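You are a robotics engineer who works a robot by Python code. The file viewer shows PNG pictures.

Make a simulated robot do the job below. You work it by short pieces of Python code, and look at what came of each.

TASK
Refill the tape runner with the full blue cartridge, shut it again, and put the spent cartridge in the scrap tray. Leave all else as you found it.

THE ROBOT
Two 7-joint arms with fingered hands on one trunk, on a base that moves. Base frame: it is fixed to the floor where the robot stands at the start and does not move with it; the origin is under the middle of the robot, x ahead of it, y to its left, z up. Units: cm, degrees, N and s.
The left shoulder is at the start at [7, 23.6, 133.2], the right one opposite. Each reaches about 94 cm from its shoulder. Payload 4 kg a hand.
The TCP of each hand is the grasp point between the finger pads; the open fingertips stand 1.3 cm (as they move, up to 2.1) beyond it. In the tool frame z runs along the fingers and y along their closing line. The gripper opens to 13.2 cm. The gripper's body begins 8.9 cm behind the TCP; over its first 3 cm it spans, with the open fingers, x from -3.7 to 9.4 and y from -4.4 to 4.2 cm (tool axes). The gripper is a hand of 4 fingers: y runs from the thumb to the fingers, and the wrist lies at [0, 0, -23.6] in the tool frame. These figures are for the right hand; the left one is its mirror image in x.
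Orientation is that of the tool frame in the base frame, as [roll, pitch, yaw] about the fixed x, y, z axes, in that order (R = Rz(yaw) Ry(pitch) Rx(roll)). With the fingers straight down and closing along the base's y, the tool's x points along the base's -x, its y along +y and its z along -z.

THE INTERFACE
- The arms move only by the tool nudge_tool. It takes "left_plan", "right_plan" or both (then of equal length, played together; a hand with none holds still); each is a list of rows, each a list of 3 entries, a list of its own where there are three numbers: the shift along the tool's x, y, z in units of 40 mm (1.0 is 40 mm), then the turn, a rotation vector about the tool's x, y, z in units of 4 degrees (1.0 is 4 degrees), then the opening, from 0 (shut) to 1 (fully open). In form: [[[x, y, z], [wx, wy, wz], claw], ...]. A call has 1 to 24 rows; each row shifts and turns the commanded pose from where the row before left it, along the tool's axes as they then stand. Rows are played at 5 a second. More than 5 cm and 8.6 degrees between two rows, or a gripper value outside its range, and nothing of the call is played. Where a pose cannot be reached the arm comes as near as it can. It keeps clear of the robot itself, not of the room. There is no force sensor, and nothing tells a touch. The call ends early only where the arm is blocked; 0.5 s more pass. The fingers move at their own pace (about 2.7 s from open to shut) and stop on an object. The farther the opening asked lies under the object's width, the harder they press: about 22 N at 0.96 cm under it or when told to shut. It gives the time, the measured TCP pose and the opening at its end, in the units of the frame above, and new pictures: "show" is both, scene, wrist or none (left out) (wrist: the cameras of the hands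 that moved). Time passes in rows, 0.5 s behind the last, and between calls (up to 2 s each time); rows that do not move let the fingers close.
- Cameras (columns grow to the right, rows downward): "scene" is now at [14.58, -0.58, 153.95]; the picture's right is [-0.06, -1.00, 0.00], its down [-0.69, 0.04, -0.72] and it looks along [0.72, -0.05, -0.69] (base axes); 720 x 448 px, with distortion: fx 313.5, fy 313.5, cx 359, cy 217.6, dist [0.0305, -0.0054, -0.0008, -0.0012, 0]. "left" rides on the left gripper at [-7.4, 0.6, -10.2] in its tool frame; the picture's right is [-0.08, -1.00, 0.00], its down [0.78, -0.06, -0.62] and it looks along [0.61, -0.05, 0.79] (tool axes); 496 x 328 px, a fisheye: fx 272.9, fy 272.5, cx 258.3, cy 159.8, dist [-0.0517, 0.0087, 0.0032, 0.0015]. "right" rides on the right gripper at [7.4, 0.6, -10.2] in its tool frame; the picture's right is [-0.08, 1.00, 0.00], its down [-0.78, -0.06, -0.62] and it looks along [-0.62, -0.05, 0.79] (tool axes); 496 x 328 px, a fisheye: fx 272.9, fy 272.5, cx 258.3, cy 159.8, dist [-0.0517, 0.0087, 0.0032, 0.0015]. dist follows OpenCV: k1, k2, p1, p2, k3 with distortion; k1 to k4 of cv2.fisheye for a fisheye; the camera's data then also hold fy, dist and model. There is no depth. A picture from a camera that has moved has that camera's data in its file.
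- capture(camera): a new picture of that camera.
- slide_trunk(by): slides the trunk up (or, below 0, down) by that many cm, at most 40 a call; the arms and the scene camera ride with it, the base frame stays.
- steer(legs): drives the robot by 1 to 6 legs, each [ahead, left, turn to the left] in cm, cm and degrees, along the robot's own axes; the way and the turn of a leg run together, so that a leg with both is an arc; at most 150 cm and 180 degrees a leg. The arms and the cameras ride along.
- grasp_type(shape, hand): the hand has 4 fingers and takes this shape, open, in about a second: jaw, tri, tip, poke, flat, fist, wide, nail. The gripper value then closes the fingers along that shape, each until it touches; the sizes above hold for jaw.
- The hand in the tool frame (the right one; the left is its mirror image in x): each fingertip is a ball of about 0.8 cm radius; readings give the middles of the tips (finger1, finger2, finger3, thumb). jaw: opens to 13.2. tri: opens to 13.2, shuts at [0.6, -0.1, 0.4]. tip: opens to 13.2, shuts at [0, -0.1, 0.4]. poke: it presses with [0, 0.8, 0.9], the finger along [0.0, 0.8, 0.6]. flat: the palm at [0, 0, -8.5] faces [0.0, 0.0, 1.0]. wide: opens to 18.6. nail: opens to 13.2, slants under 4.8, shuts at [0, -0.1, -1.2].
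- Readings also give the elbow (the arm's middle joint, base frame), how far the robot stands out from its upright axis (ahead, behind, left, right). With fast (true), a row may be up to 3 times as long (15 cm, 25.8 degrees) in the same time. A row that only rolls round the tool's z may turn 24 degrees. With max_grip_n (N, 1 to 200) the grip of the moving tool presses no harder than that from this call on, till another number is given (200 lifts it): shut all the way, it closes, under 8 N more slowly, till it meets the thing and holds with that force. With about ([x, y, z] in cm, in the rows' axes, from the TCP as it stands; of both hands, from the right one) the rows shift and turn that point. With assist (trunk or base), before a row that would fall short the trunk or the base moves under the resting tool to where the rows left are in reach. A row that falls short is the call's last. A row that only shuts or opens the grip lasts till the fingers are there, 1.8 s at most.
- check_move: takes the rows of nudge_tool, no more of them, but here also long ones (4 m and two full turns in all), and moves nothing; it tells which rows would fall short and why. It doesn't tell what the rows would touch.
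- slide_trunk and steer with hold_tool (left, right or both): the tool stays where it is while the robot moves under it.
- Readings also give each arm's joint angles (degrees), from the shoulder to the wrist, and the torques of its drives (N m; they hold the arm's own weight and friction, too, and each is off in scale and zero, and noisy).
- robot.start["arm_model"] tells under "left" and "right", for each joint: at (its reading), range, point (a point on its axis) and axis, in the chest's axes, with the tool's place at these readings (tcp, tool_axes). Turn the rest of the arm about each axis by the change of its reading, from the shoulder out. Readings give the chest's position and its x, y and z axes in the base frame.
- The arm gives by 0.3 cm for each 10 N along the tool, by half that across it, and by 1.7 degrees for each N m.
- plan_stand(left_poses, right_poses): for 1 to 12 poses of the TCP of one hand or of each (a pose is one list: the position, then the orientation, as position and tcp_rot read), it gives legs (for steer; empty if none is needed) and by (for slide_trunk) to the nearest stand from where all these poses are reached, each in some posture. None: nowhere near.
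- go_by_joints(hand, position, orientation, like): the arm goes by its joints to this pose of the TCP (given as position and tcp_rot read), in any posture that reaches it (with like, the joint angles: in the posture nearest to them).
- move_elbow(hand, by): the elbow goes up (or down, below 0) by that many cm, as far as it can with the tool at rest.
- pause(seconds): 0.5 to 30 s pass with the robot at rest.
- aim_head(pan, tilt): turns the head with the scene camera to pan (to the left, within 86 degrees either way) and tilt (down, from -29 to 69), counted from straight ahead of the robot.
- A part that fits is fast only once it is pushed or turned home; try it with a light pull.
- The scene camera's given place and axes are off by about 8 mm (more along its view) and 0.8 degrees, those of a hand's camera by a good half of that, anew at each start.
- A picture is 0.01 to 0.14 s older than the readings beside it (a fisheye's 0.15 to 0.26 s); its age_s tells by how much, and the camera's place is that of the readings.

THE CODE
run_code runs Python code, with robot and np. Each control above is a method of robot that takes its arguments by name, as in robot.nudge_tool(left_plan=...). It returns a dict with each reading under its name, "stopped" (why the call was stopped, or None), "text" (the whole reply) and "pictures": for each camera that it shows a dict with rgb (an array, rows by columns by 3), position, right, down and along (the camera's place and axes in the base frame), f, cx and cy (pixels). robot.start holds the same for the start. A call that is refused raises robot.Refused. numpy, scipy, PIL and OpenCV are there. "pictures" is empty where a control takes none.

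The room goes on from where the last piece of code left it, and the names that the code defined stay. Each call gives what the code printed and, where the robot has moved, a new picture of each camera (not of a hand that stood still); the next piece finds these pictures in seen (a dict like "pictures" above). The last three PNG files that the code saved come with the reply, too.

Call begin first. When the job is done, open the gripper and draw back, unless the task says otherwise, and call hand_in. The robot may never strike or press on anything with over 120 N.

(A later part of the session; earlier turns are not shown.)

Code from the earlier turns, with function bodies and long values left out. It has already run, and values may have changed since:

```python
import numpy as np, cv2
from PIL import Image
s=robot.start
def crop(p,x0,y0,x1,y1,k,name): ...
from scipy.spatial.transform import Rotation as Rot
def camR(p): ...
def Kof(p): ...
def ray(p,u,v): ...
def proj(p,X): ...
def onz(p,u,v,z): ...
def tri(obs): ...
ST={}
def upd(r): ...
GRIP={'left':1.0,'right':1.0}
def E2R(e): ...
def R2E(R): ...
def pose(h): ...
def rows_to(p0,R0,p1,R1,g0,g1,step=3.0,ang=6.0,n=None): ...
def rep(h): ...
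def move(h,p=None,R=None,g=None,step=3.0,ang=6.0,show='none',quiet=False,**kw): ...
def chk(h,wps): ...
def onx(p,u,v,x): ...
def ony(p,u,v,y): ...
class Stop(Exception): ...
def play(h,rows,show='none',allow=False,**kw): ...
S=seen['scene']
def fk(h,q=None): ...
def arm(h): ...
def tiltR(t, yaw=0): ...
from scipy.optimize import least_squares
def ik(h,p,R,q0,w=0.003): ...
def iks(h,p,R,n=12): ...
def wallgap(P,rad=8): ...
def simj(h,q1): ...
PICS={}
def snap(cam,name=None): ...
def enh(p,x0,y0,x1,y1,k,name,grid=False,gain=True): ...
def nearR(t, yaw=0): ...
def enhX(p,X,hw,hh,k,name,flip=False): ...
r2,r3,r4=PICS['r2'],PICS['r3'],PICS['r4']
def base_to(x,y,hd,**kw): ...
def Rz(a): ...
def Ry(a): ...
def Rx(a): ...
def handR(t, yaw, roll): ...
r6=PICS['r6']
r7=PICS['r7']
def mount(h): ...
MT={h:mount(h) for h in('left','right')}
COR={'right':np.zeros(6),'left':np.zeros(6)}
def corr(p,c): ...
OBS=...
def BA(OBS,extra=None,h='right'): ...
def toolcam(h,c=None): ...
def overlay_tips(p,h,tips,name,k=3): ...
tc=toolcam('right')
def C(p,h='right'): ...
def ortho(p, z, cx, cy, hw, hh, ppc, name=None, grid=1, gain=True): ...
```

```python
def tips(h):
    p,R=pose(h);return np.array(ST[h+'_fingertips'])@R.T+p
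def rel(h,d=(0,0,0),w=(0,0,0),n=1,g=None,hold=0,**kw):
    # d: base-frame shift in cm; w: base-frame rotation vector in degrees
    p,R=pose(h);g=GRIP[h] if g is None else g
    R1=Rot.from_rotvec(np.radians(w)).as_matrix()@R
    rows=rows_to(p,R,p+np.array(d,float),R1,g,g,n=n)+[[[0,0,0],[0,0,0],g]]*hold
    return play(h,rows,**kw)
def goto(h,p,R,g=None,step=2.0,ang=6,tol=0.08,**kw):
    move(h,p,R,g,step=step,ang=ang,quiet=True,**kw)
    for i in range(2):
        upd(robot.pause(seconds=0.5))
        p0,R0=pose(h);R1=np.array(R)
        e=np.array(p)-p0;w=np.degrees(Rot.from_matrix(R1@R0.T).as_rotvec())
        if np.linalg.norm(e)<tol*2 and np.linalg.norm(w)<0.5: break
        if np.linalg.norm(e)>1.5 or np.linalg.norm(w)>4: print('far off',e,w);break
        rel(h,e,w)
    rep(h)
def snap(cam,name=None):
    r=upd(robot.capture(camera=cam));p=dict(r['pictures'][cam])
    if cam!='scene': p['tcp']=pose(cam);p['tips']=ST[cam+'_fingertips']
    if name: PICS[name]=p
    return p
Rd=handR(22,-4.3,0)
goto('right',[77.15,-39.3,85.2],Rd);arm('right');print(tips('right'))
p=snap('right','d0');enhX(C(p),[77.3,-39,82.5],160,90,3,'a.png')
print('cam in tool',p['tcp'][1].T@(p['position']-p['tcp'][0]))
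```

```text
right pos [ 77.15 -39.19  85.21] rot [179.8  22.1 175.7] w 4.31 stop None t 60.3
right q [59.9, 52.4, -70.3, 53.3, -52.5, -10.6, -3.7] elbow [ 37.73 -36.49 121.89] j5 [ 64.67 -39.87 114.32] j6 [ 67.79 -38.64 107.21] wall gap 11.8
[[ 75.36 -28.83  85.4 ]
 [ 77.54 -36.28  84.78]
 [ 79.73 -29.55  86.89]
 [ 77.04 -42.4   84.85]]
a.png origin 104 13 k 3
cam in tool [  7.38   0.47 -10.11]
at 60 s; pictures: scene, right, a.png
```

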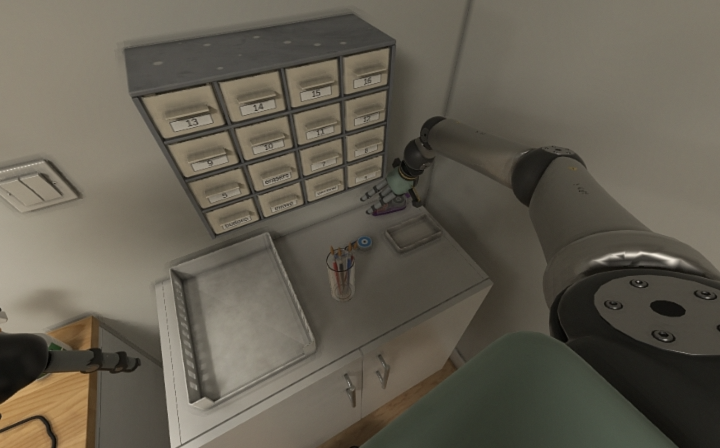

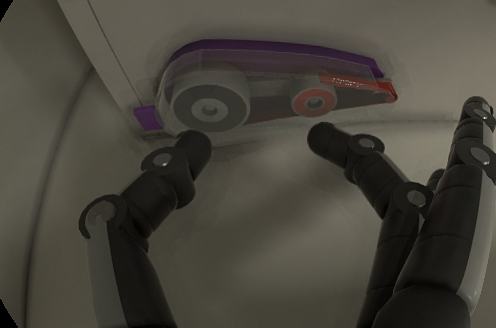

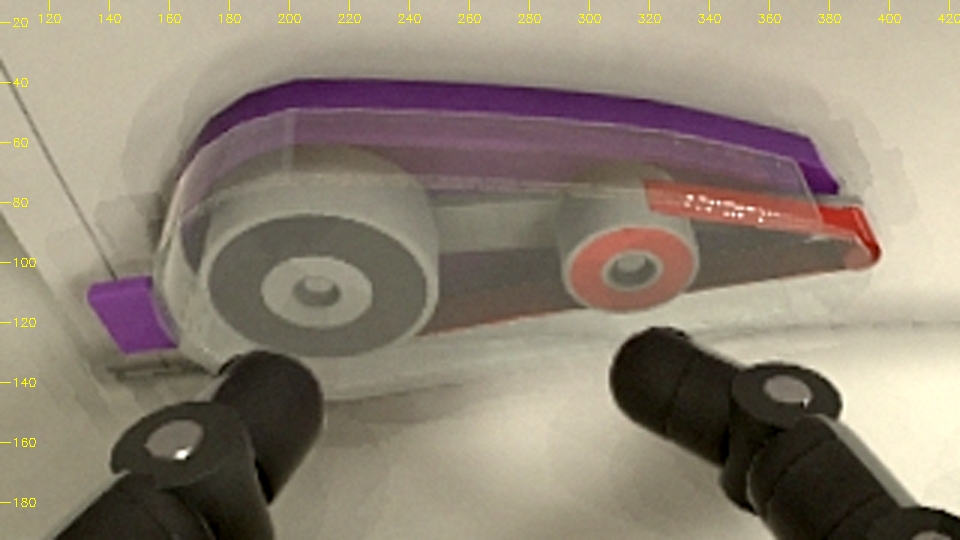

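```python
def log(h):
    print('z',np.array(ST[h+'_position']),np.array(ST[h+'_tcp_rot']),'w',ST[h+'_gripper_width'],'tips',np.array(ST[h+'_fingertips'])[[1,3]].ravel(),'tq',np.array(ST[h+'_joint torques']))
log('right')
rel('right',[0,0,-0.7],n=2,hold=1);log('right')
for i in range(6):
    rel('right',[0,0,-0.15],hold=1);log('right')
p=snap('right','d1');enhX(C(p),[77.3,-39,82.5],160,90,3,'a.png')
```

```text
z [ 77.15 -39.19  85.21] [179.8  22.1 175.7] w 4.31 tips [ 0.    2.93  0.47  0.01 -3.21  0.37] tq [19.63  8.04  6.33  0.67  1.08 -0.08 -0.16]
z [ 77.21 -39.26  84.59] [179.8  22.1 175.7] w 4.31 tips [ 0.    2.93  0.47  0.01 -3.21  0.37] tq [19.21  8.35  6.28  1.05  1.13 -0.13 -0.08]
z [ 77.23 -39.36  84.51] [179.8  22.1 175.7] w 4.31 tips [ 0.    2.93  0.47  0.01 -3.21  0.37] tq [19.25  7.77  5.96  0.76  1.2  -0.04 -0.15]
z [ 77.38 -39.28  84.27] [179.8  22.3 175.7] w 4.31 tips [ 0.    2.93  0.47  0.01 -3.21  0.37] tq [17.82  7.77  5.43  1.01  0.77 -0.01 -0.13]
z [ 77.36 -39.27  84.26] [179.9  22.3 175.7] w 4.35 tips [ 0.    2.93  0.47  0.01 -3.21  0.37] tq [16.71  6.22  4.91  0.46  0.28  0.16 -0.14]
z [ 77.37 -39.27  84.24] [-180.    22.4  175.7] w 4.4 tips [ 0.    2.93  0.47  0.07 -3.21  0.32] tq [15.92  5.6   4.25  0.53 -0.07  0.12 -0.12]
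z [ 77.35 -39.25  84.24] [-179.7   22.4  175.7] w 4.35 tips [-0.04  2.98  0.55  0.02 -3.23  0.42] tq [13.38  5.35  3.13  0.91 -0.86  0.37  0.02]
z [ 77.34 -39.31  84.25] [-179.8   22.7  175.7] w 4.29 tips [-0.04  2.98  0.55  0.   -3.07  0.46] tq [13.04  4.65  2.94  0.25 -0.71  0.27 -0.1 ]
a.png origin 107 26 k 3
at 64 s; pictures: scene, right, a.png
```

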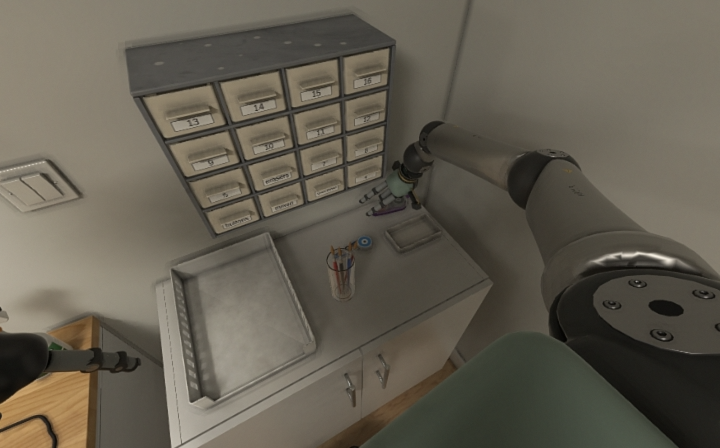

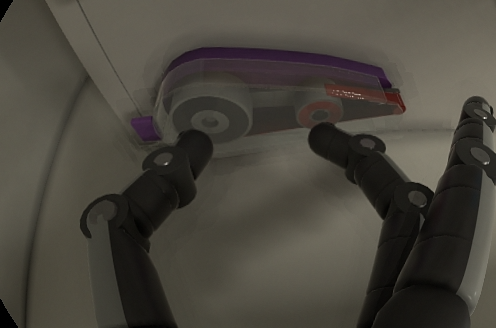

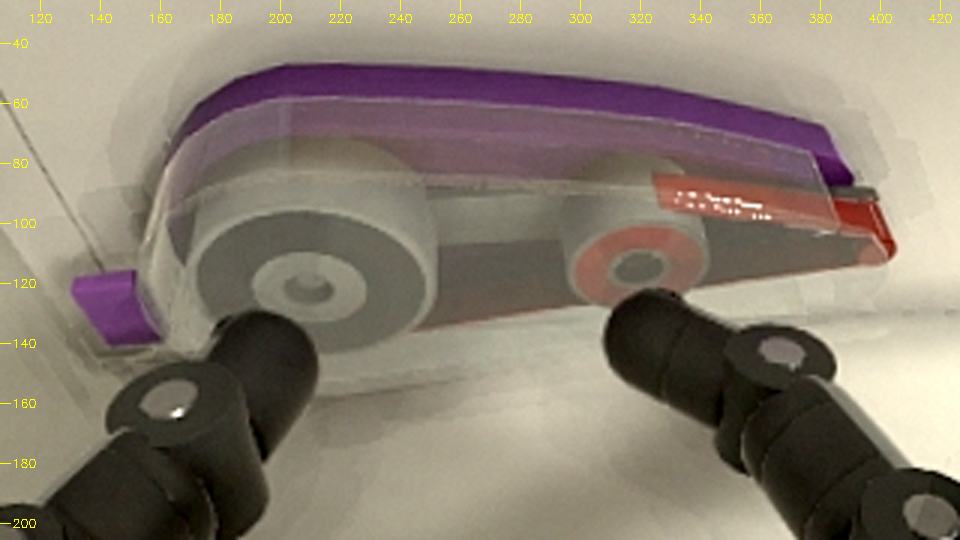

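```python
rel('right',[0,0,0.33],hold=1);log('right')
rel('right',[-1.5,0.1,0],n=4,hold=1);log('right')
p=snap('right','d2');enhX(C(p),[76,-39,82.5],160,90,3,'a.png')
print(onz(C(PICS['d1']),209.5,121,82.4),onz(C(PICS['d0']),209.5,109,82.4))
```

```text
z [ 77.34 -39.32  84.26] [-179.9   22.4  175.8] w 4.28 tips [-0.04  2.98  0.55  0.   -3.07  0.46] tq [15.25  5.75  4.53  0.44  0.15  0.26 -0.12]
z [ 75.74 -39.23  84.34] [-179.9   22.5  175.8] w 4.38 tips [-0.04  2.98  0.55  0.02 -3.17  0.3 ] tq [13.54  6.87  3.91  0.   -0.54 -0.09 -0.1 ]
a.png origin 103 30 k 3
[ 77.21 -41.87  82.4 ] [ 77.23 -41.82  82.4 ]
at 66 s; pictures: scene, right, a.png
```

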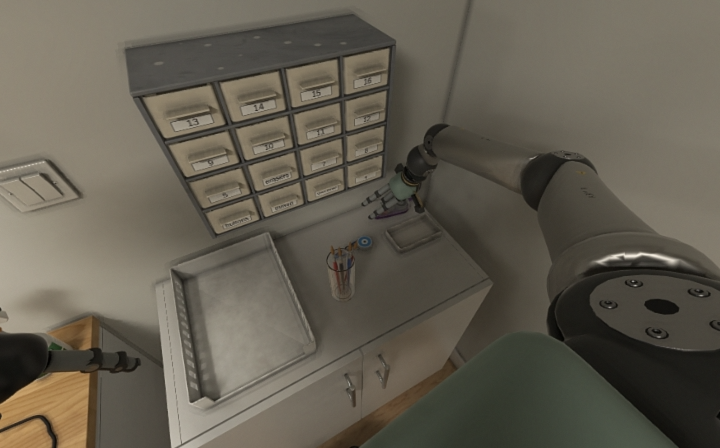

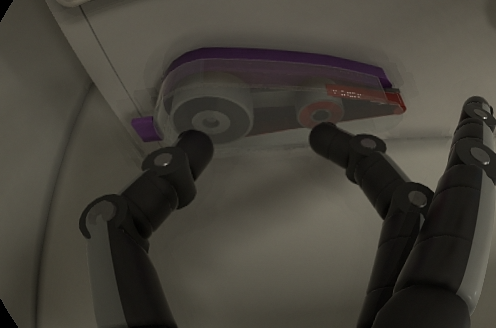

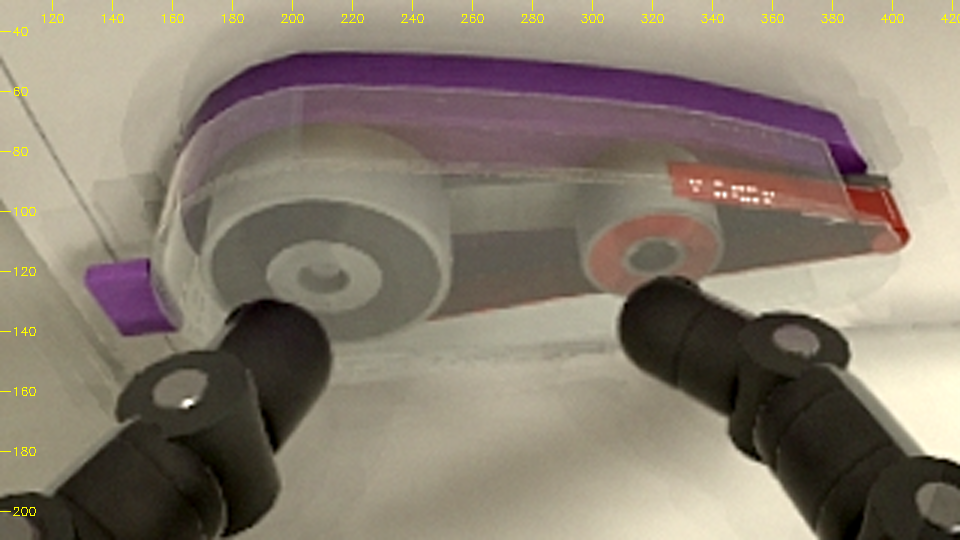

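```python
rel('right',[-1.6,0.11,0],n=4,hold=1);log('right')
rel('right',[0,0,0.8],n=2,hold=1);log('right')
rel('right',[-0.5,0,2.5],n=2,hold=2);log('right')
p=snap('right','d3')
ortho(C(p),82.4,74,-38,12,7,42,'a.png')
```

```text
z [ 74.19 -39.05  84.29] [179.8  22.5 175.6] w 4.31 tips [ 0.01  2.87  0.5  -0.05 -3.23  0.33] tq [12.51  9.27  3.99  0.27 -0.68 -0.11 -0.14]
z [ 74.   -39.14  84.59] [179.8  22.2 175.6] w 4.28 tips [ 0.    3.03  0.59  0.07 -3.2   0.42] tq [17.76  8.82  6.92  0.48  1.05 -0.03 -0.2 ]
z [ 73.7  -39.14  87.34] [179.8  22.2 175.6] w 4.2 tips [ 0.    3.03  0.59  0.07 -3.2   0.42] tq [18.16  8.82  7.04  0.75  0.98  0.   -0.18]
at 69 s; pictures: scene, right, a.png
```

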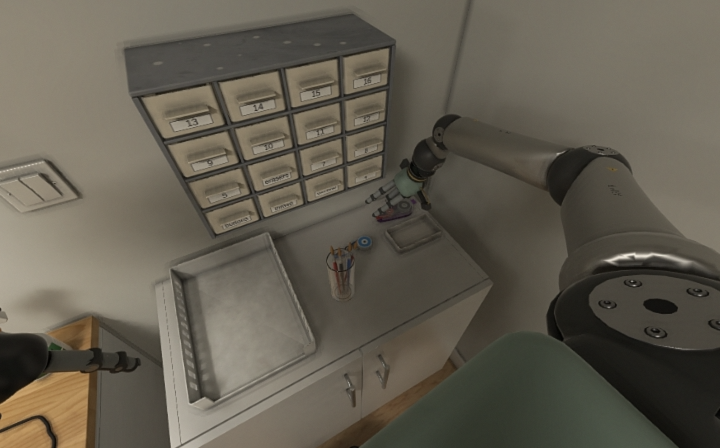

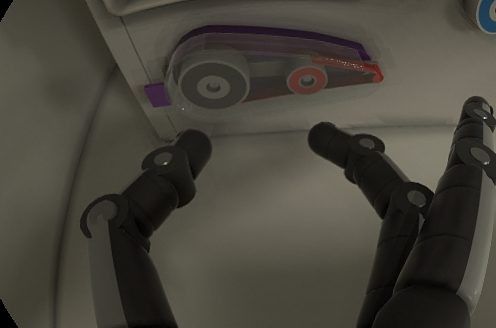

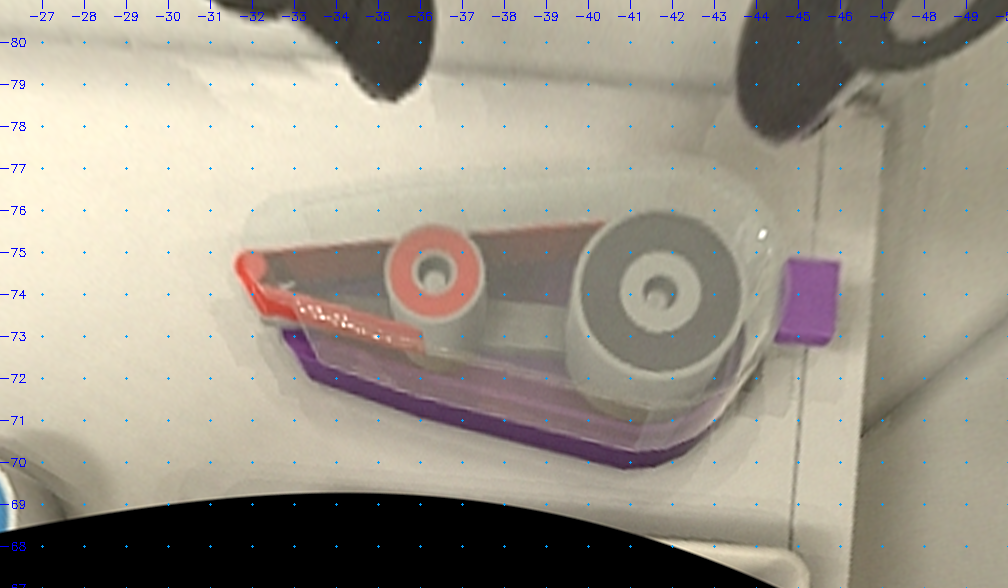

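```python
move('right',[69,-39,91],handR(18,-4.5,0));
r=upd(robot.grasp_type(shape='jaw',hand='right'));GRIP['right']=1.0
play('right',[[[0,0,0],[0,0,0],0.54]]*2)
r=base_to(14,11.5,10,hold_tool='right');rep('right');arm('right')
Rg=handR(0,-4.5,-90)
chk('right',[([69,-39,91],handR(18,-4.5,-90)),([74.3,-39.4,87],Rg),([74.3,-39.4,82.4],Rg)])
move('right',[69,-39,91],handR(18,-4.5,-90),ang=8);arm('right')
r=upd(robot.aim_head(pan=-45,tilt=52))
```

```text
right pos [ 68.99 -38.84  90.99] rot [-179.9   17.8  175.4] w 4.18 stop None t 70.3
base [13.58, 11.03, 10.1] None
right pos [ 69.21 -38.69  90.72] rot [-179.9   17.7  175.6] w 7.03 stop None t 75.6
right q [44.8, 89.4, -66.6, 97.6, -51.6, -9.9, 19.9] elbow [ 33.97 -44.64 131.36] j5 [ 59.61 -39.26 120.94] j6 [ 61.65 -38.16 113.43] wall gap 3.4
every row is in reach
right fingertips at the last pose, as now bent (base frame): [[78.7, -37.4, 81.9], [78.7, -39.7, 81.9], [78.4, -42.0, 82.0], [69.8, -39.0, 82.1]]
right pos [ 68.89 -39.    91.1 ] rot [162.2   0.1  85.2] w 7.03 stop None t 78.4
right q [42.1, 90.2, -64.0, 98.1, -51.4, -9.5, 110.2] elbow [ 33.62 -44.7  131.73] j5 [ 59.26 -39.44 121.25] j6 [ 61.33 -38.4  113.74] wall gap 3.3
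at 80 s; pictures: scene, right, left
```

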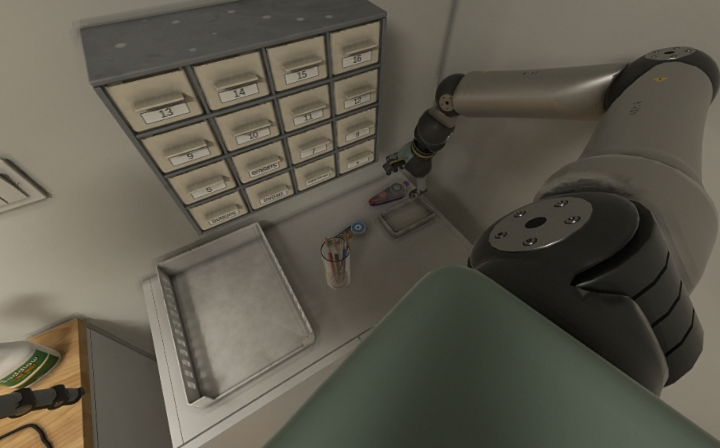

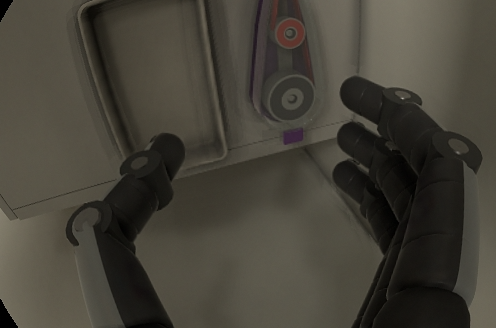

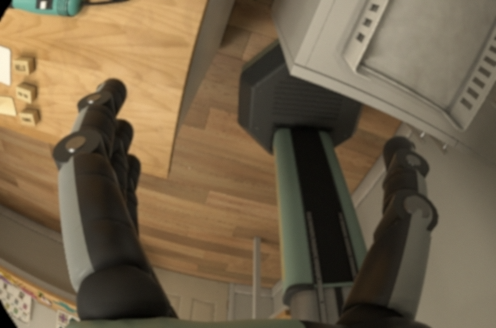

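```python
goto('right',[74.25,-39.4,86],Rg);arm('right');print(tips('right'))
p=snap('right','g0');sc=snap('scene')
enhX(sc,[72,-36,100],90,90,5,'b.png')
ortho(C(p),82.4,74,-38,12,7,42,'a.png')
```

```text
right pos [ 74.18 -39.37  86.06] rot [-179.9    0.3   85.6] w 7.04 stop None t 83.6
right q [57.6, 61.5, -64.1, 52.5, -78.2, -10.0, 90.9] elbow [ 46.52 -36.79 123.76] j5 [ 73.77 -40.6  117.67] j6 [ 73.87 -39.26 109.92] wall gap 12.1
[[ 78.57 -37.4   85.56]
 [ 78.58 -39.77  85.59]
 [ 78.35 -41.99  85.52]
 [ 69.67 -39.02  85.77]]
b.png origin 303 59 k 5
at 84 s; pictures: scene, right, b.png, a.png
```

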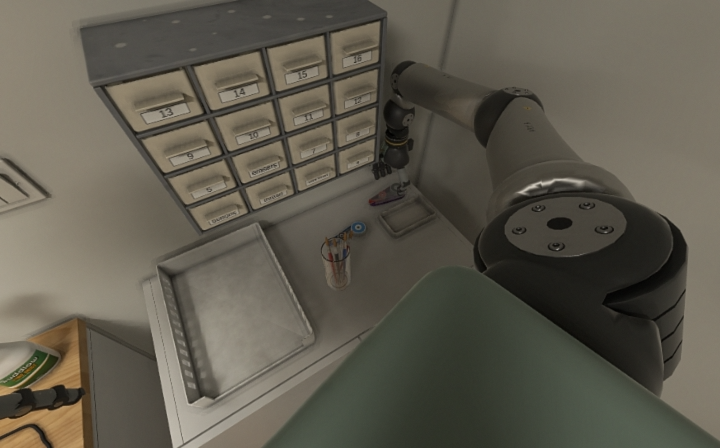

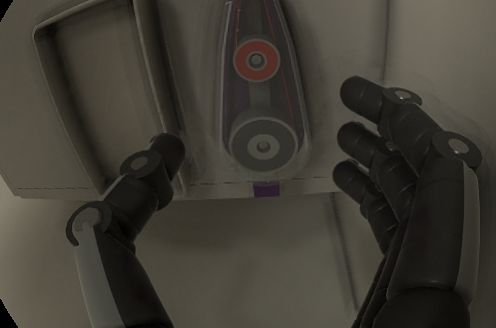

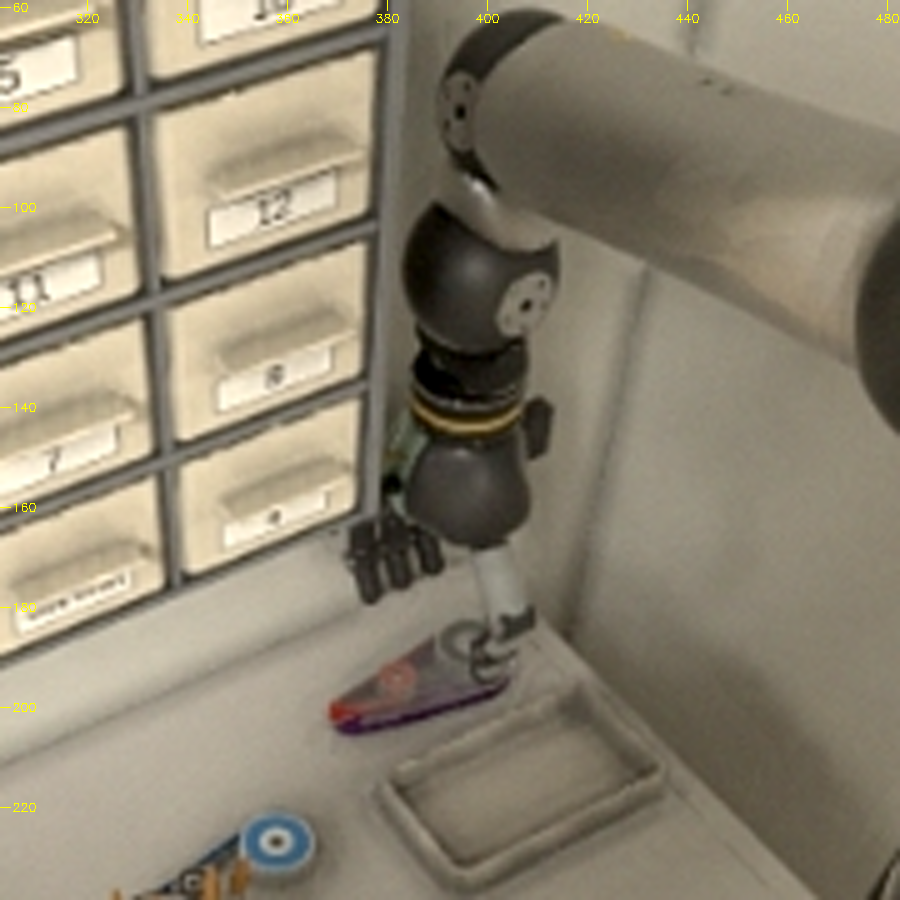

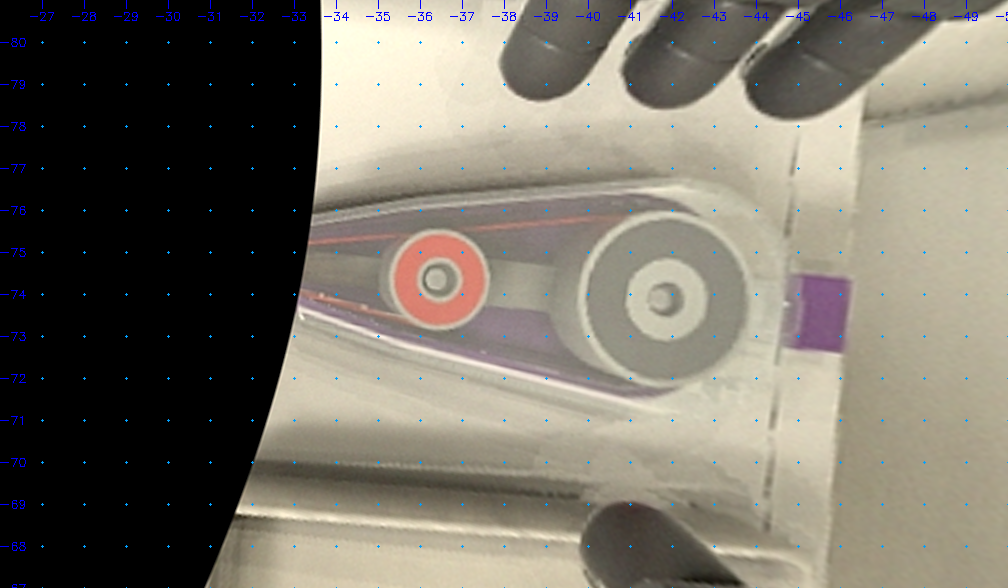

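```python
rel('right',[0.08,0,0],g=0.495,hold=1);log('right')
rel('right',[0,0,-2.0],n=3,hold=1);log('right')
rel('right',[0,0,-1.55],n=4,hold=1);log('right');print(tips('right'))
p=snap('right','g1')
play('right',[[[0,0,0],[0,0,0],0.0]]*3,max_grip_n=8);log('right');print(tips('right'))
upd(robot.pause(seconds=1));log('right');print(tips('right'))
p=snap('right','g2')
enh(p,120,0,420,240,4,'a.png',True)
```

```text
z [ 74.24 -39.4   86.12] [-179.9    0.3   85.6] w 6.44 tips [-0.05  4.02  0.5  -0.02 -4.17  0.29] tq [16.37 10.09  5.68  0.53  0.15 -0.06 -0.17]
z [ 74.31 -39.34  84.05] [-179.9    0.3   85.6] w 6.43 tips [-0.05  4.02  0.5  -0.02 -4.17  0.29] tq [16.12 11.28  5.6   0.53  0.19 -0.07 -0.09]
z [ 74.25 -39.39  82.43] [-179.9    0.3   85.6] w 6.43 tips [-0.05  4.02  0.5  -0.02 -4.17  0.29] tq [16.25 11.5   5.09  0.53  0.2  -0.18 -0.1 ]
[[ 78.49 -37.36  81.97]
 [ 78.25 -39.75  81.92]
 [ 78.01 -42.01  81.92]
 [ 70.09 -39.09  82.15]]
z [ 74.25 -39.42  82.46] [-179.9    0.3   85.6] w 4.77 tips [-0.04  2.99  0.49 -0.02 -3.47  0.27] tq [16.51 10.52  5.13  0.09  0.21 -0.06 -0.23]
[[ 77.03 -37.34  81.92]
 [ 77.23 -39.69  81.96]
 [ 77.34 -41.96  81.97]
 [ 70.79 -39.18  82.2 ]]
z [ 74.26 -39.41  82.46] [180.    0.3  85.6] w 4.67 tips [ 0.02  2.95  0.51 -0.02 -3.47  0.27] tq [16.59 11.4   5.22  0.31  0.02 -0.09 -0.18]
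[[ 77.04 -37.33  81.93]
 [ 77.2  -39.62  81.95]
 [ 77.35 -41.95  81.97]
 [ 70.8  -39.17  82.19]]
at 89 s; pictures: scene, right, a.png
```

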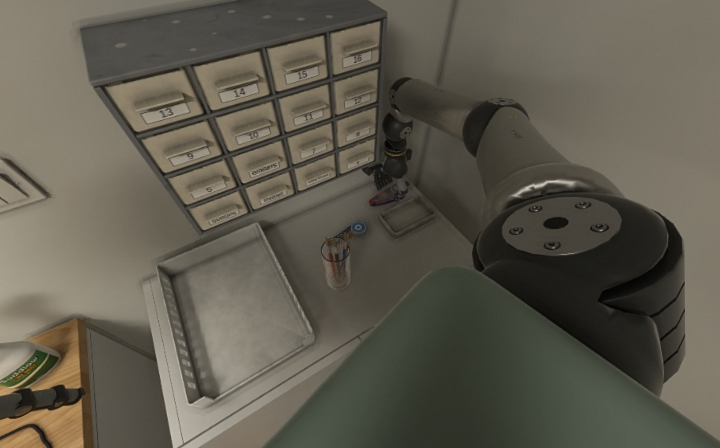

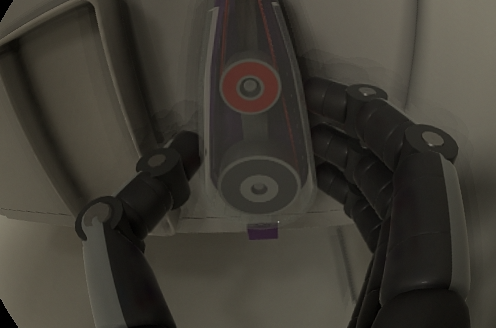

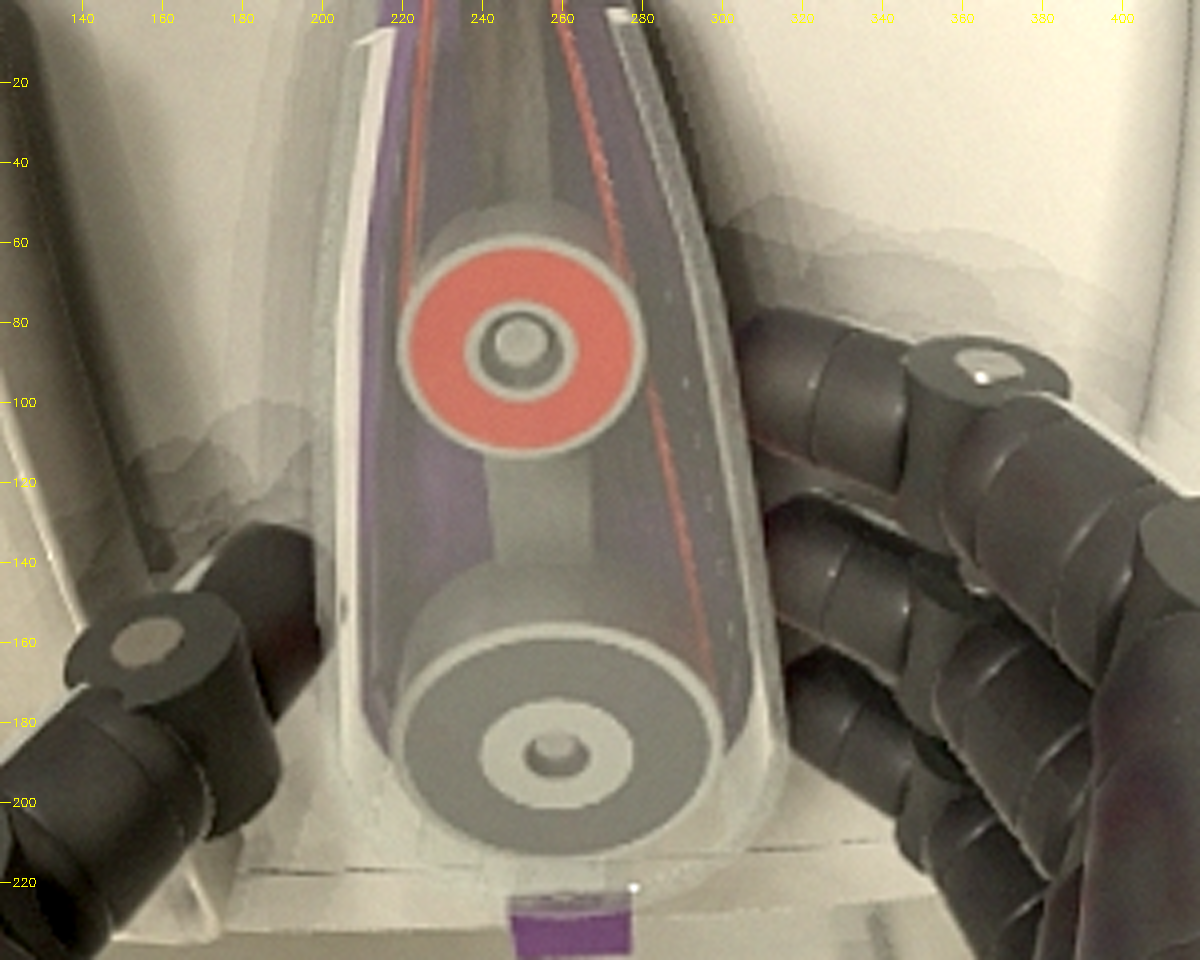

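```python
rel('right',[0,0,0.4],n=2,hold=1);log('right');pa=snap('right','g3')
rel('right',[0,0,0.4],n=2,hold=1);log('right');pb=snap('right','g4')
def strip(ps,box,k,name):
    x0,y0,x1,y1=box;o=[]
    for p in ps:
        a=np.asarray(p['rgb']).astype('float32')[y0:y1,x0:x1];a=np.clip(a/np.percentile(a,99.5),0,1)**0.85*255
        o.append(cv2.resize(a,None,fx=k,fy=k,interpolation=cv2.INTER_CUBIC).clip(0,255).astype('uint8'))
    Image.fromarray(np.hstack(o)).save(name)
strip([PICS['g2'],pa,pb],(180,0,340,250),3,'a.png')
sc=snap('scene');enhX(sc,[74,-38,83],40,35,10,'b.png')
```

```text
z [ 74.29 -39.29  82.83] [180.    0.3  85.6] w 4.67 tips [ 0.02  2.95  0.51 -0.02 -3.47  0.27] tq [16.61 11.51  5.47  0.55 -0.03 -0.17 -0.12]
z [ 74.16 -39.24  83.26] [180.    0.3  85.6] w 4.67 tips [ 0.02  2.95  0.51 -0.02 -3.47  0.27] tq [16.61 11.4   5.83  0.67 -0.01 -0.2  -0.12]
b.png origin 349 152 k 10
at 91 s; pictures: scene, right, a.png, b.png
```

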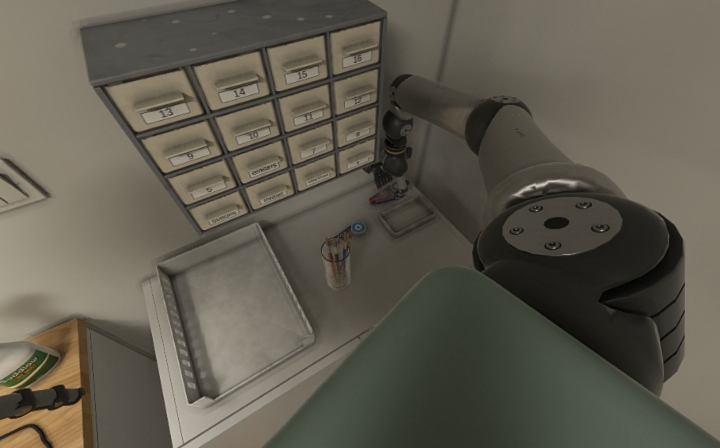

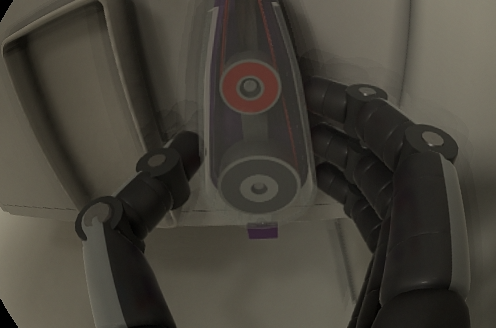

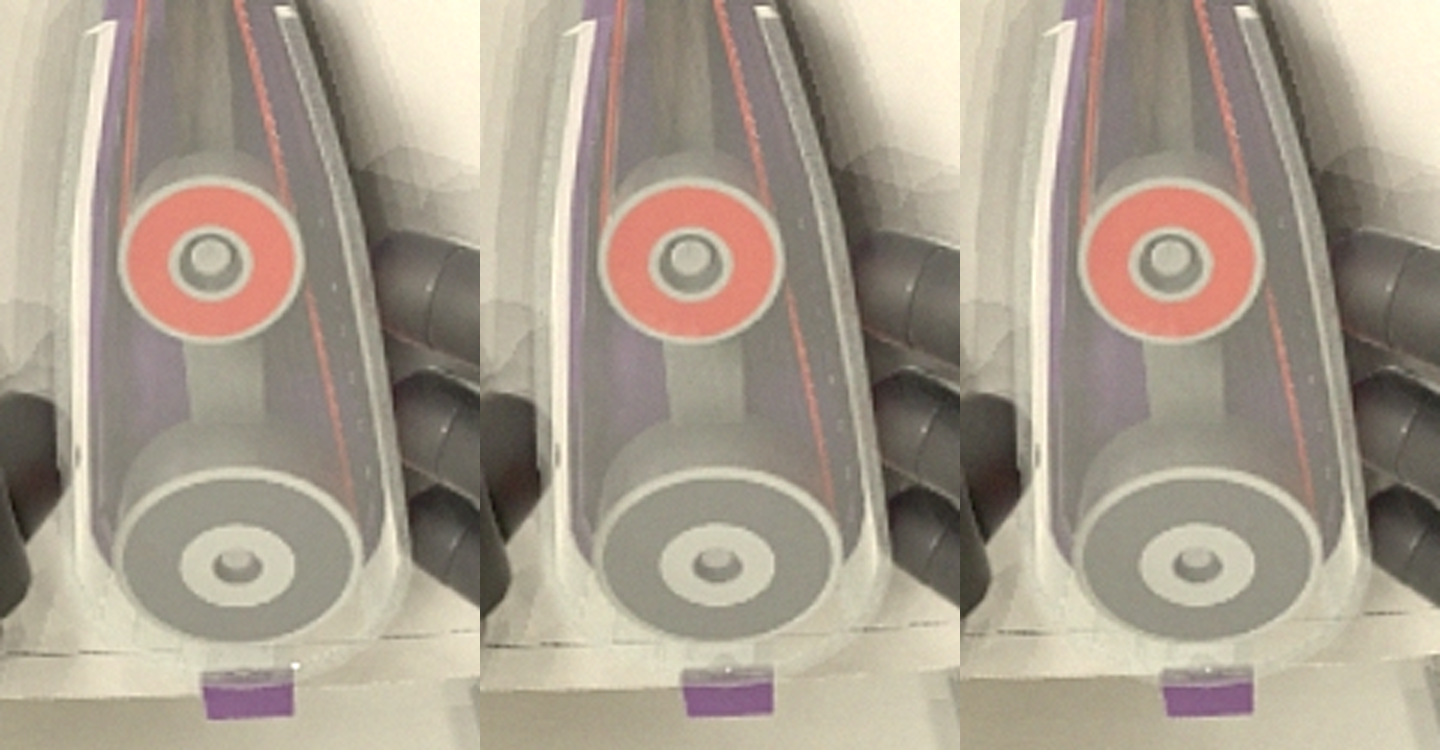

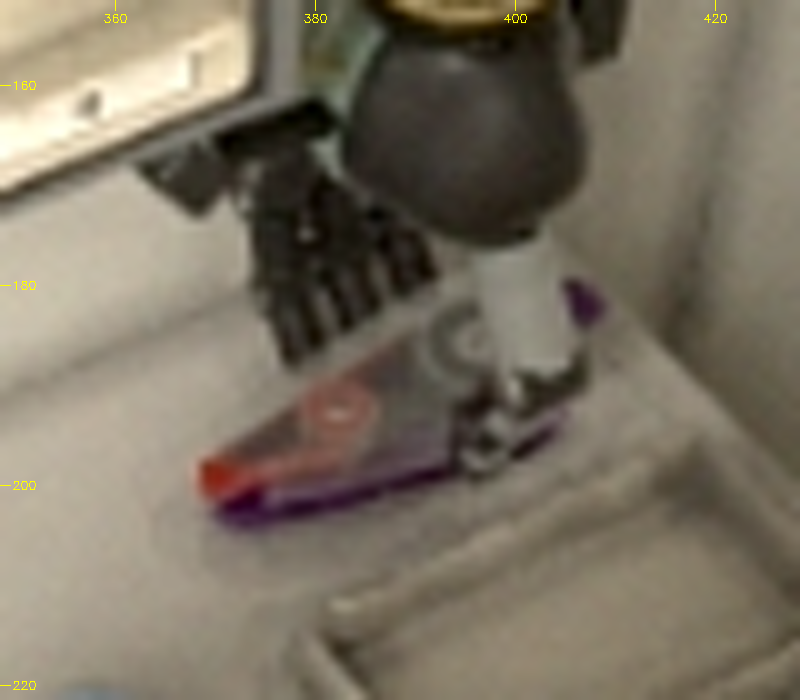

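```python
rel('right',[0,0,4.2],n=4,hold=0);log('right')
move('right',[66,-38,87.5],Rg,step=1.5);arm('right')
r=base_to(11,14,0,hold_tool='right');rep('right');arm('right')
move('right',[57,-32,87.5],Rg,step=1.5);arm('right')
r=base_to(10,14.5,-14,hold_tool='right');rep('right');arm('right');rep('left')
r=upd(robot.aim_head(pan=-25,tilt=52))
```

```text
z [ 74.29 -39.51  87.55] [180.    0.3  85.6] w 4.67 tips [ 0.02  2.95  0.51 -0.02 -3.47  0.27] tq [16.26 10.51  6.09  0.66  0.09 -0.06 -0.16]
right pos [ 65.88 -37.92  87.4 ] rot [-179.8   -0.4   84.9] w 4.67 stop None t 93.8
right q [46.8, 77.7, -62.6, 82.8, -73.9, -6.1, 106.9] elbow [ 38.81 -42.39 127.04] j5 [ 65.62 -39.   119.03] j6 [ 65.45 -38.13 111.22] wall gap 5.9
base [11.38, 14.42, 0.0] None
right pos [ 65.84 -37.98  87.5 ] rot [-180.     0.    85.1] w 4.66 stop None t 96.2
right q [60.3, 56.2, -64.3, 59.5, -81.9, -14.0, 93.2] elbow [ 37.63 -36.84 123.52] j5 [ 65.31 -39.71 119.  ] j6 [ 65.38 -37.81 111.38] wall gap 11.4
right pos [ 56.9  -32.04  87.48] rot [179.9   0.1  85.7] w 4.61 stop None t 98.4
right q [58.3, 70.5, -74.3, 94.2, -76.1, -11.4, 115.0] elbow [ 30.82 -41.26 126.16] j5 [ 56.92 -33.32 119.05] j6 [ 56.41 -31.89 111.34] wall gap 6.5
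base [10.11, 14.18, -14.2] None
right pos [ 56.45 -32.31  87.41] rot [180.   -0.1  85. ] w 4.61 stop None t 101.0
right q [67.1, 45.3, -77.3, 75.8, -82.0, -14.4, 108.1] elbow [ 29.08 -38.44 123.24] j5 [ 56.57 -34.13 118.77] j6 [ 56.15 -32.22 111.16] wall gap 9.2
left pos [ 55.95  24.89 107.93] rot [180.   -0.2 165.5] w 13.19 stop None t 101.0
at 102 s; pictures: scene, right, left
```

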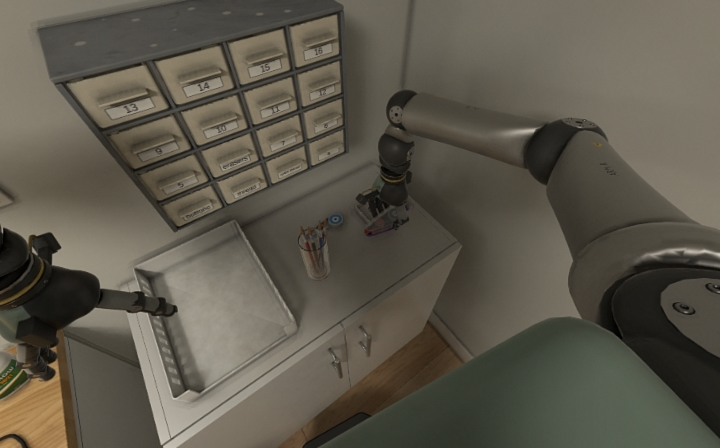

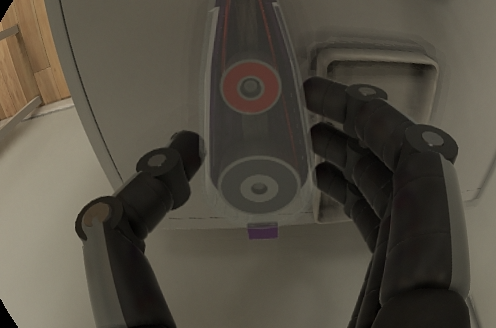

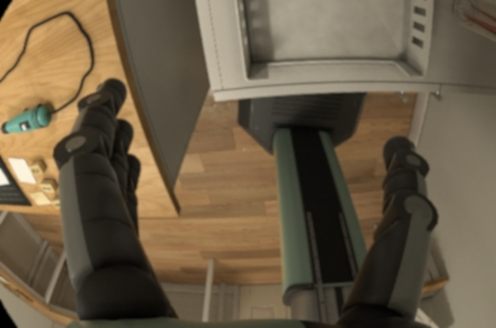

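```python
sc=seen['scene'];PICS['s2']=sc
enh(sc,280,200,360,290,9,'a.png',True)
enh(S,360,240,420,320,9,'b.png',True)
pr=C(seen['right'])
for uv in [(47,10),(72,100),(110,190)]: print('front edge',onz(pr,*uv,80.2))
def dirR(nose,tilt,camside,h):
    # closing axis across the runner; nose: heading of the nose (deg); tilt>0: wrist toward the nose; camside +1: camera on the nose side
    n=np.array([np.cos(np.radians(nose)),np.sin(np.radians(nose)),0]);t=np.radians(tilt)
    z=-n*np.sin(t)-np.array([0,0,1.])*np.cos(t);c=(n*np.cos(t)-np.array([0,0,1.])*np.sin(t))*camside
    x=c if h=='right' else -c
    return np.array([x,np.cross(z,x),z]).T
print('left');o=iks('left',[50.5,-24.4,81.4],dirR(120,30,1,'left'),10)
print('right');o=iks('right',[53.8,-30.2,83],dirR(120,-15,-1,'right'),10)
chk('right',[([50.9,-25,87.5],dirR(120,0,1,'right')),([50.9,-25,82.4],dirR(120,0,1,'right'))])
```

```text
front edge [ 42.16 -21.77  80.2 ]
front edge [ 41.33 -29.78  80.2 ]
front edge [ 40.1  -39.83  80.2 ]
left
[  14.  -23.  -47.   66.   14.  -62. -100.] elbow [ 28.06  17.58 103.38]
[ 48. -12. -82.  62. -39. -48. -10.] elbow [ 44.26  19.28 110.8 ]
[  62.  -15. -103.   62.  -42.  -33.   16.] elbow [ 47.43  16.56 117.16]
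[  77.  -23. -126.   63.  -35.  -18.   42.] elbow [ 47.47  12.38 124.33]
right
[  24.    6.    6.   75.   30. -115.   98.] elbow [ 26.12 -18.64 102.75]
[  24.    6.    6.   75.   30. -115.   98.] elbow [ 26.12 -18.64 102.75]
[  25.   -1.   24.   77.  -11. -114.  126.] elbow [ 27.36 -15.27 102.68]
[  62.   40.  -74.   59.  -84.   -3. -119.] elbow [ 30.65 -36.21 120.49]
[ 76. -11. 103.  59.  84.  -3.  -4.] elbow [ 44.07 -14.96 123.63]
[  96.   33. -147.   74.  -38.   32.  -87.] elbow [ 35.66 -34.84 133.31]
[  96.   33. -147.   74.  -37.   33.  -87.] elbow [ 35.7  -34.8  133.37]
[  96.   33. -147.   74.  -37.   33.  -87.] elbow [ 35.7  -34.8  133.37]
every row is in reach
right fingertips at the last pose, as now bent (base frame): [[52.2, -21.7, 81.9], [53.6, -23.6, 81.8], [55.0, -25.4, 81.9], [48.0, -26.8, 82.1]]
at 102 s; pictures: scene, a.png, b.png
```

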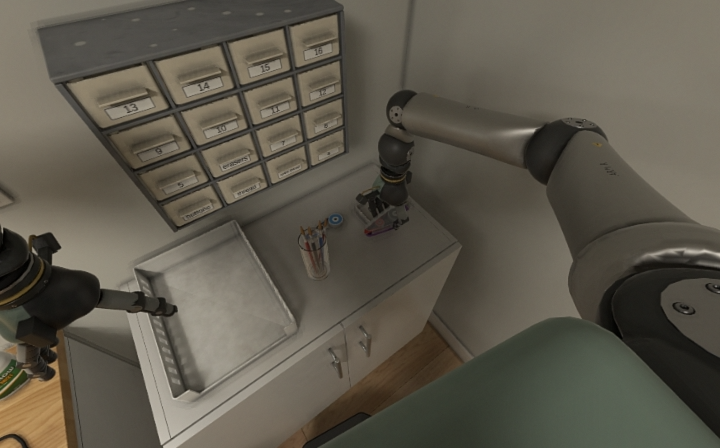

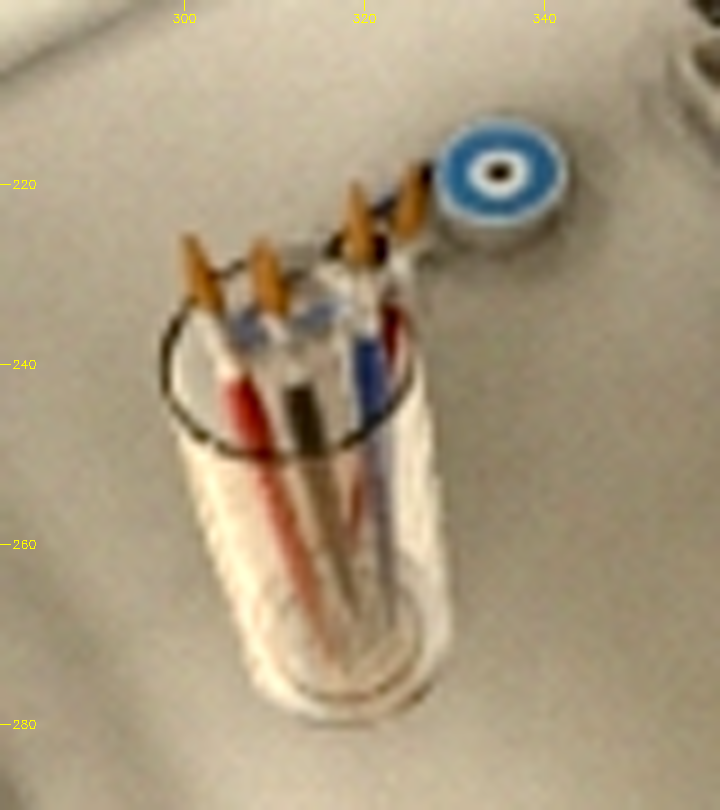

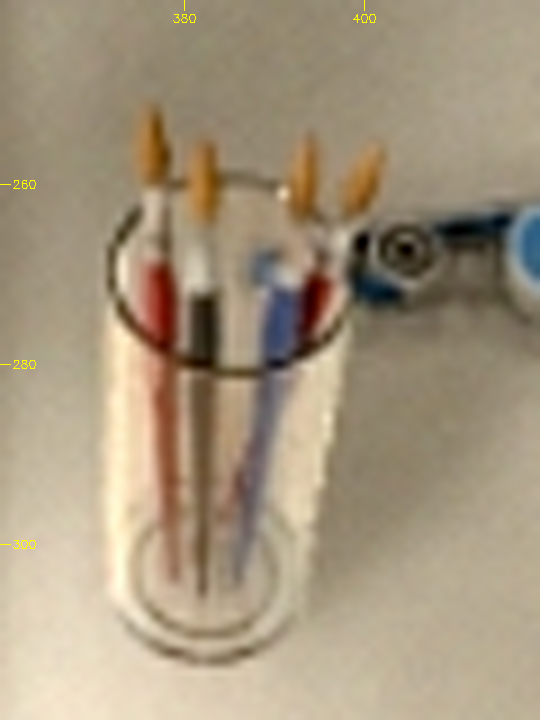

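```python
for a,b in [((300.5,225),(376.3,251)),((308.5,225.5),(382,255)),((319,219.5),(393.7,254)),((325.5,217),(401.5,255.5))]:
    print('brush',tri([(sc,*a),(S,*b)]))
print('jar foot',onz(sc,318,268,80.2),onz(S,382.5,303,80.2),'blue',tri([(sc,335,218),(S,423.7,267.3)]))
Rp=dirR(120,0,1,'right')
goto('right',[50.3,-23.9,86],Rp,step=1.5);arm('right');log('right')
rel('right',[0,0,-2.9],n=4,hold=1);log('right')
for i in range(4):
    rel('right',[0,0,-0.2],hold=1);log('right')
```

```text
brush (array([ 57.55,  -7.14, 102.54]), [0.03, 0.03])
brush (array([ 56.3 ,  -8.22, 102.69]), [0.07, 0.07])
brush (array([ 56.07, -10.61, 103.02]), [0.01, 0.01])
brush (array([ 56.62, -12.48, 101.73]), [0.01, 0.01])
jar foot [58.99 -9.6  80.2 ] [58.3  -9.69 80.2 ] blue (array([ 70.41, -23.54,  78.57]), [0.02, 0.02])
right pos [ 50.22 -24.06  86.11] rot [-179.8    0.   119.7] w 4.61 stop None t 107.1
right q [74.5, 48.9, -96.7, 100.0, -73.6, -13.3, 95.5] elbow [ 28.13 -39.79 125.87] j5 [ 50.77 -25.28 117.4 ] j6 [ 49.72 -23.84 109.75] wall gap 7.8
z [ 50.22 -24.06  86.11] [-179.8    0.   119.7] w 4.61 tips [ 0.01  2.87  0.56 -0.02 -3.47  0.27] tq [18.19  1.94  7.43  1.05  0.02  0.01 -0.16]
z [ 50.18 -23.97  83.3 ] [-179.8    0.   119.7] w 4.61 tips [ 0.01  2.87  0.56 -0.02 -3.47  0.27] tq [18.16  2.45  6.99  1.21  0.16 -0.17 -0.1 ]
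z [ 50.17 -23.84  83.  ] [-179.8    0.   119.7] w 4.61 tips [ 0.01  2.87  0.56 -0.02 -3.47  0.27] tq [18.38  1.49  6.85  0.72  0.14 -0.19 -0.18]
z [ 50.09 -23.81  82.78] [-179.8    0.   119.7] w 4.61 tips [ 0.01  2.87  0.56 -0.02 -3.47  0.27] tq [18.19  1.39  6.66  0.84  0.18 -0.18 -0.2 ]
z [ 50.06 -23.94  82.55] [-179.7    0.   119.7] w 4.61 tips [ 0.01  2.87  0.56 -0.02 -3.47  0.27] tq [18.28  1.35  7.02  0.82  0.19 -0.17 -0.21]
z [ 50.05 -23.91  82.55] [-179.8    0.   119.7] w 4.61 tips [ 0.01  2.87  0.56 -0.02 -3.47  0.27] tq [18.16  2.49  6.65  1.18  0.22 -0.14 -0.21]
at 110 s; pictures: scene, right
```

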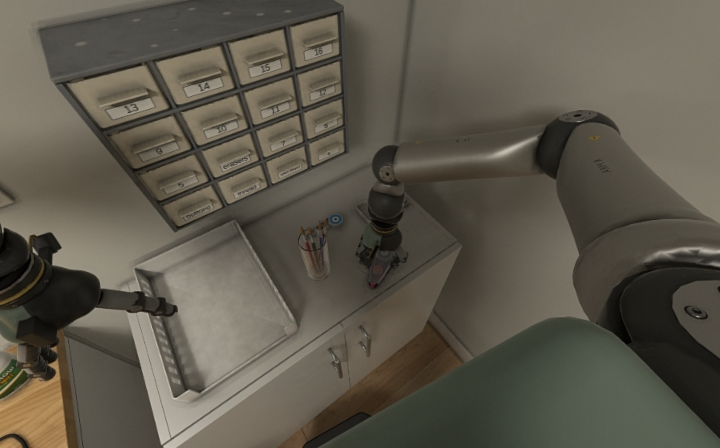

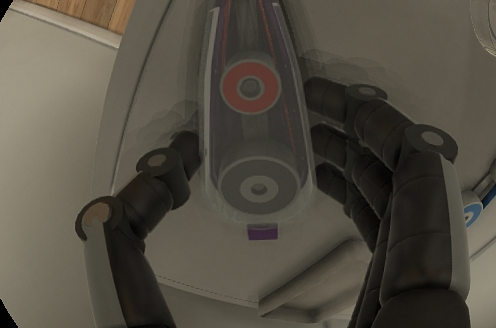

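```python
for i in range(2):
    rel('right',[0,0,-0.12],hold=1);log('right')
play('right',[[[0,0,0],[0,0,0],0.52]]*3);log('right')
rel('right',[0,0,3],n=3,hold=2);log('right')
pa=snap('right','p1')
rel('right',[-2,3.5,0.5],n=3,hold=2,g=0.6);log('right')
pb=snap('right','p2')
ortho(C(pa),82.4,50,-23,9,7,45,'a.png');ortho(C(pb),82.4,50,-23,9,7,45,'b.png')
```

```text
z [ 50.04 -23.92  82.51] [-179.9    0.1  119.7] w 4.61 tips [-0.03  2.84  0.44 -0.02 -3.47  0.27] tq [16.71  2.09  5.86  0.63 -0.13 -0.07 -0.21]
z [ 50.11 -23.82  82.36] [-179.9    0.1  119.7] w 4.61 tips [-0.03  2.84  0.44 -0.02 -3.47  0.27] tq [16.19  2.9   5.79  0.44 -0.15 -0.15 -0.15]
z [ 50.06 -23.77  82.12] [-179.8    0.   119.7] w 6.9 tips [-0.05  4.19  0.6   0.07 -4.43  0.44] tq [18.47  1.96  6.93  0.93  0.1  -0.16 -0.16]
z [ 50.02 -23.9   85.15] [-179.8    0.   119.7] w 6.9 tips [-0.05  4.19  0.6   0.07 -4.43  0.44] tq [18.77  1.16  7.32  0.52 -0.05  0.01 -0.13]
z [ 48.17 -20.27  85.74] [-179.8    0.1  119.7] w 7.81 tips [ 0.09  4.77  0.66  0.01 -4.86  0.39] tq [18.05  1.18  7.07  0.86  0.1  -0.04 -0.21]
at 115 s; pictures: scene, right, a.png, b.png
```

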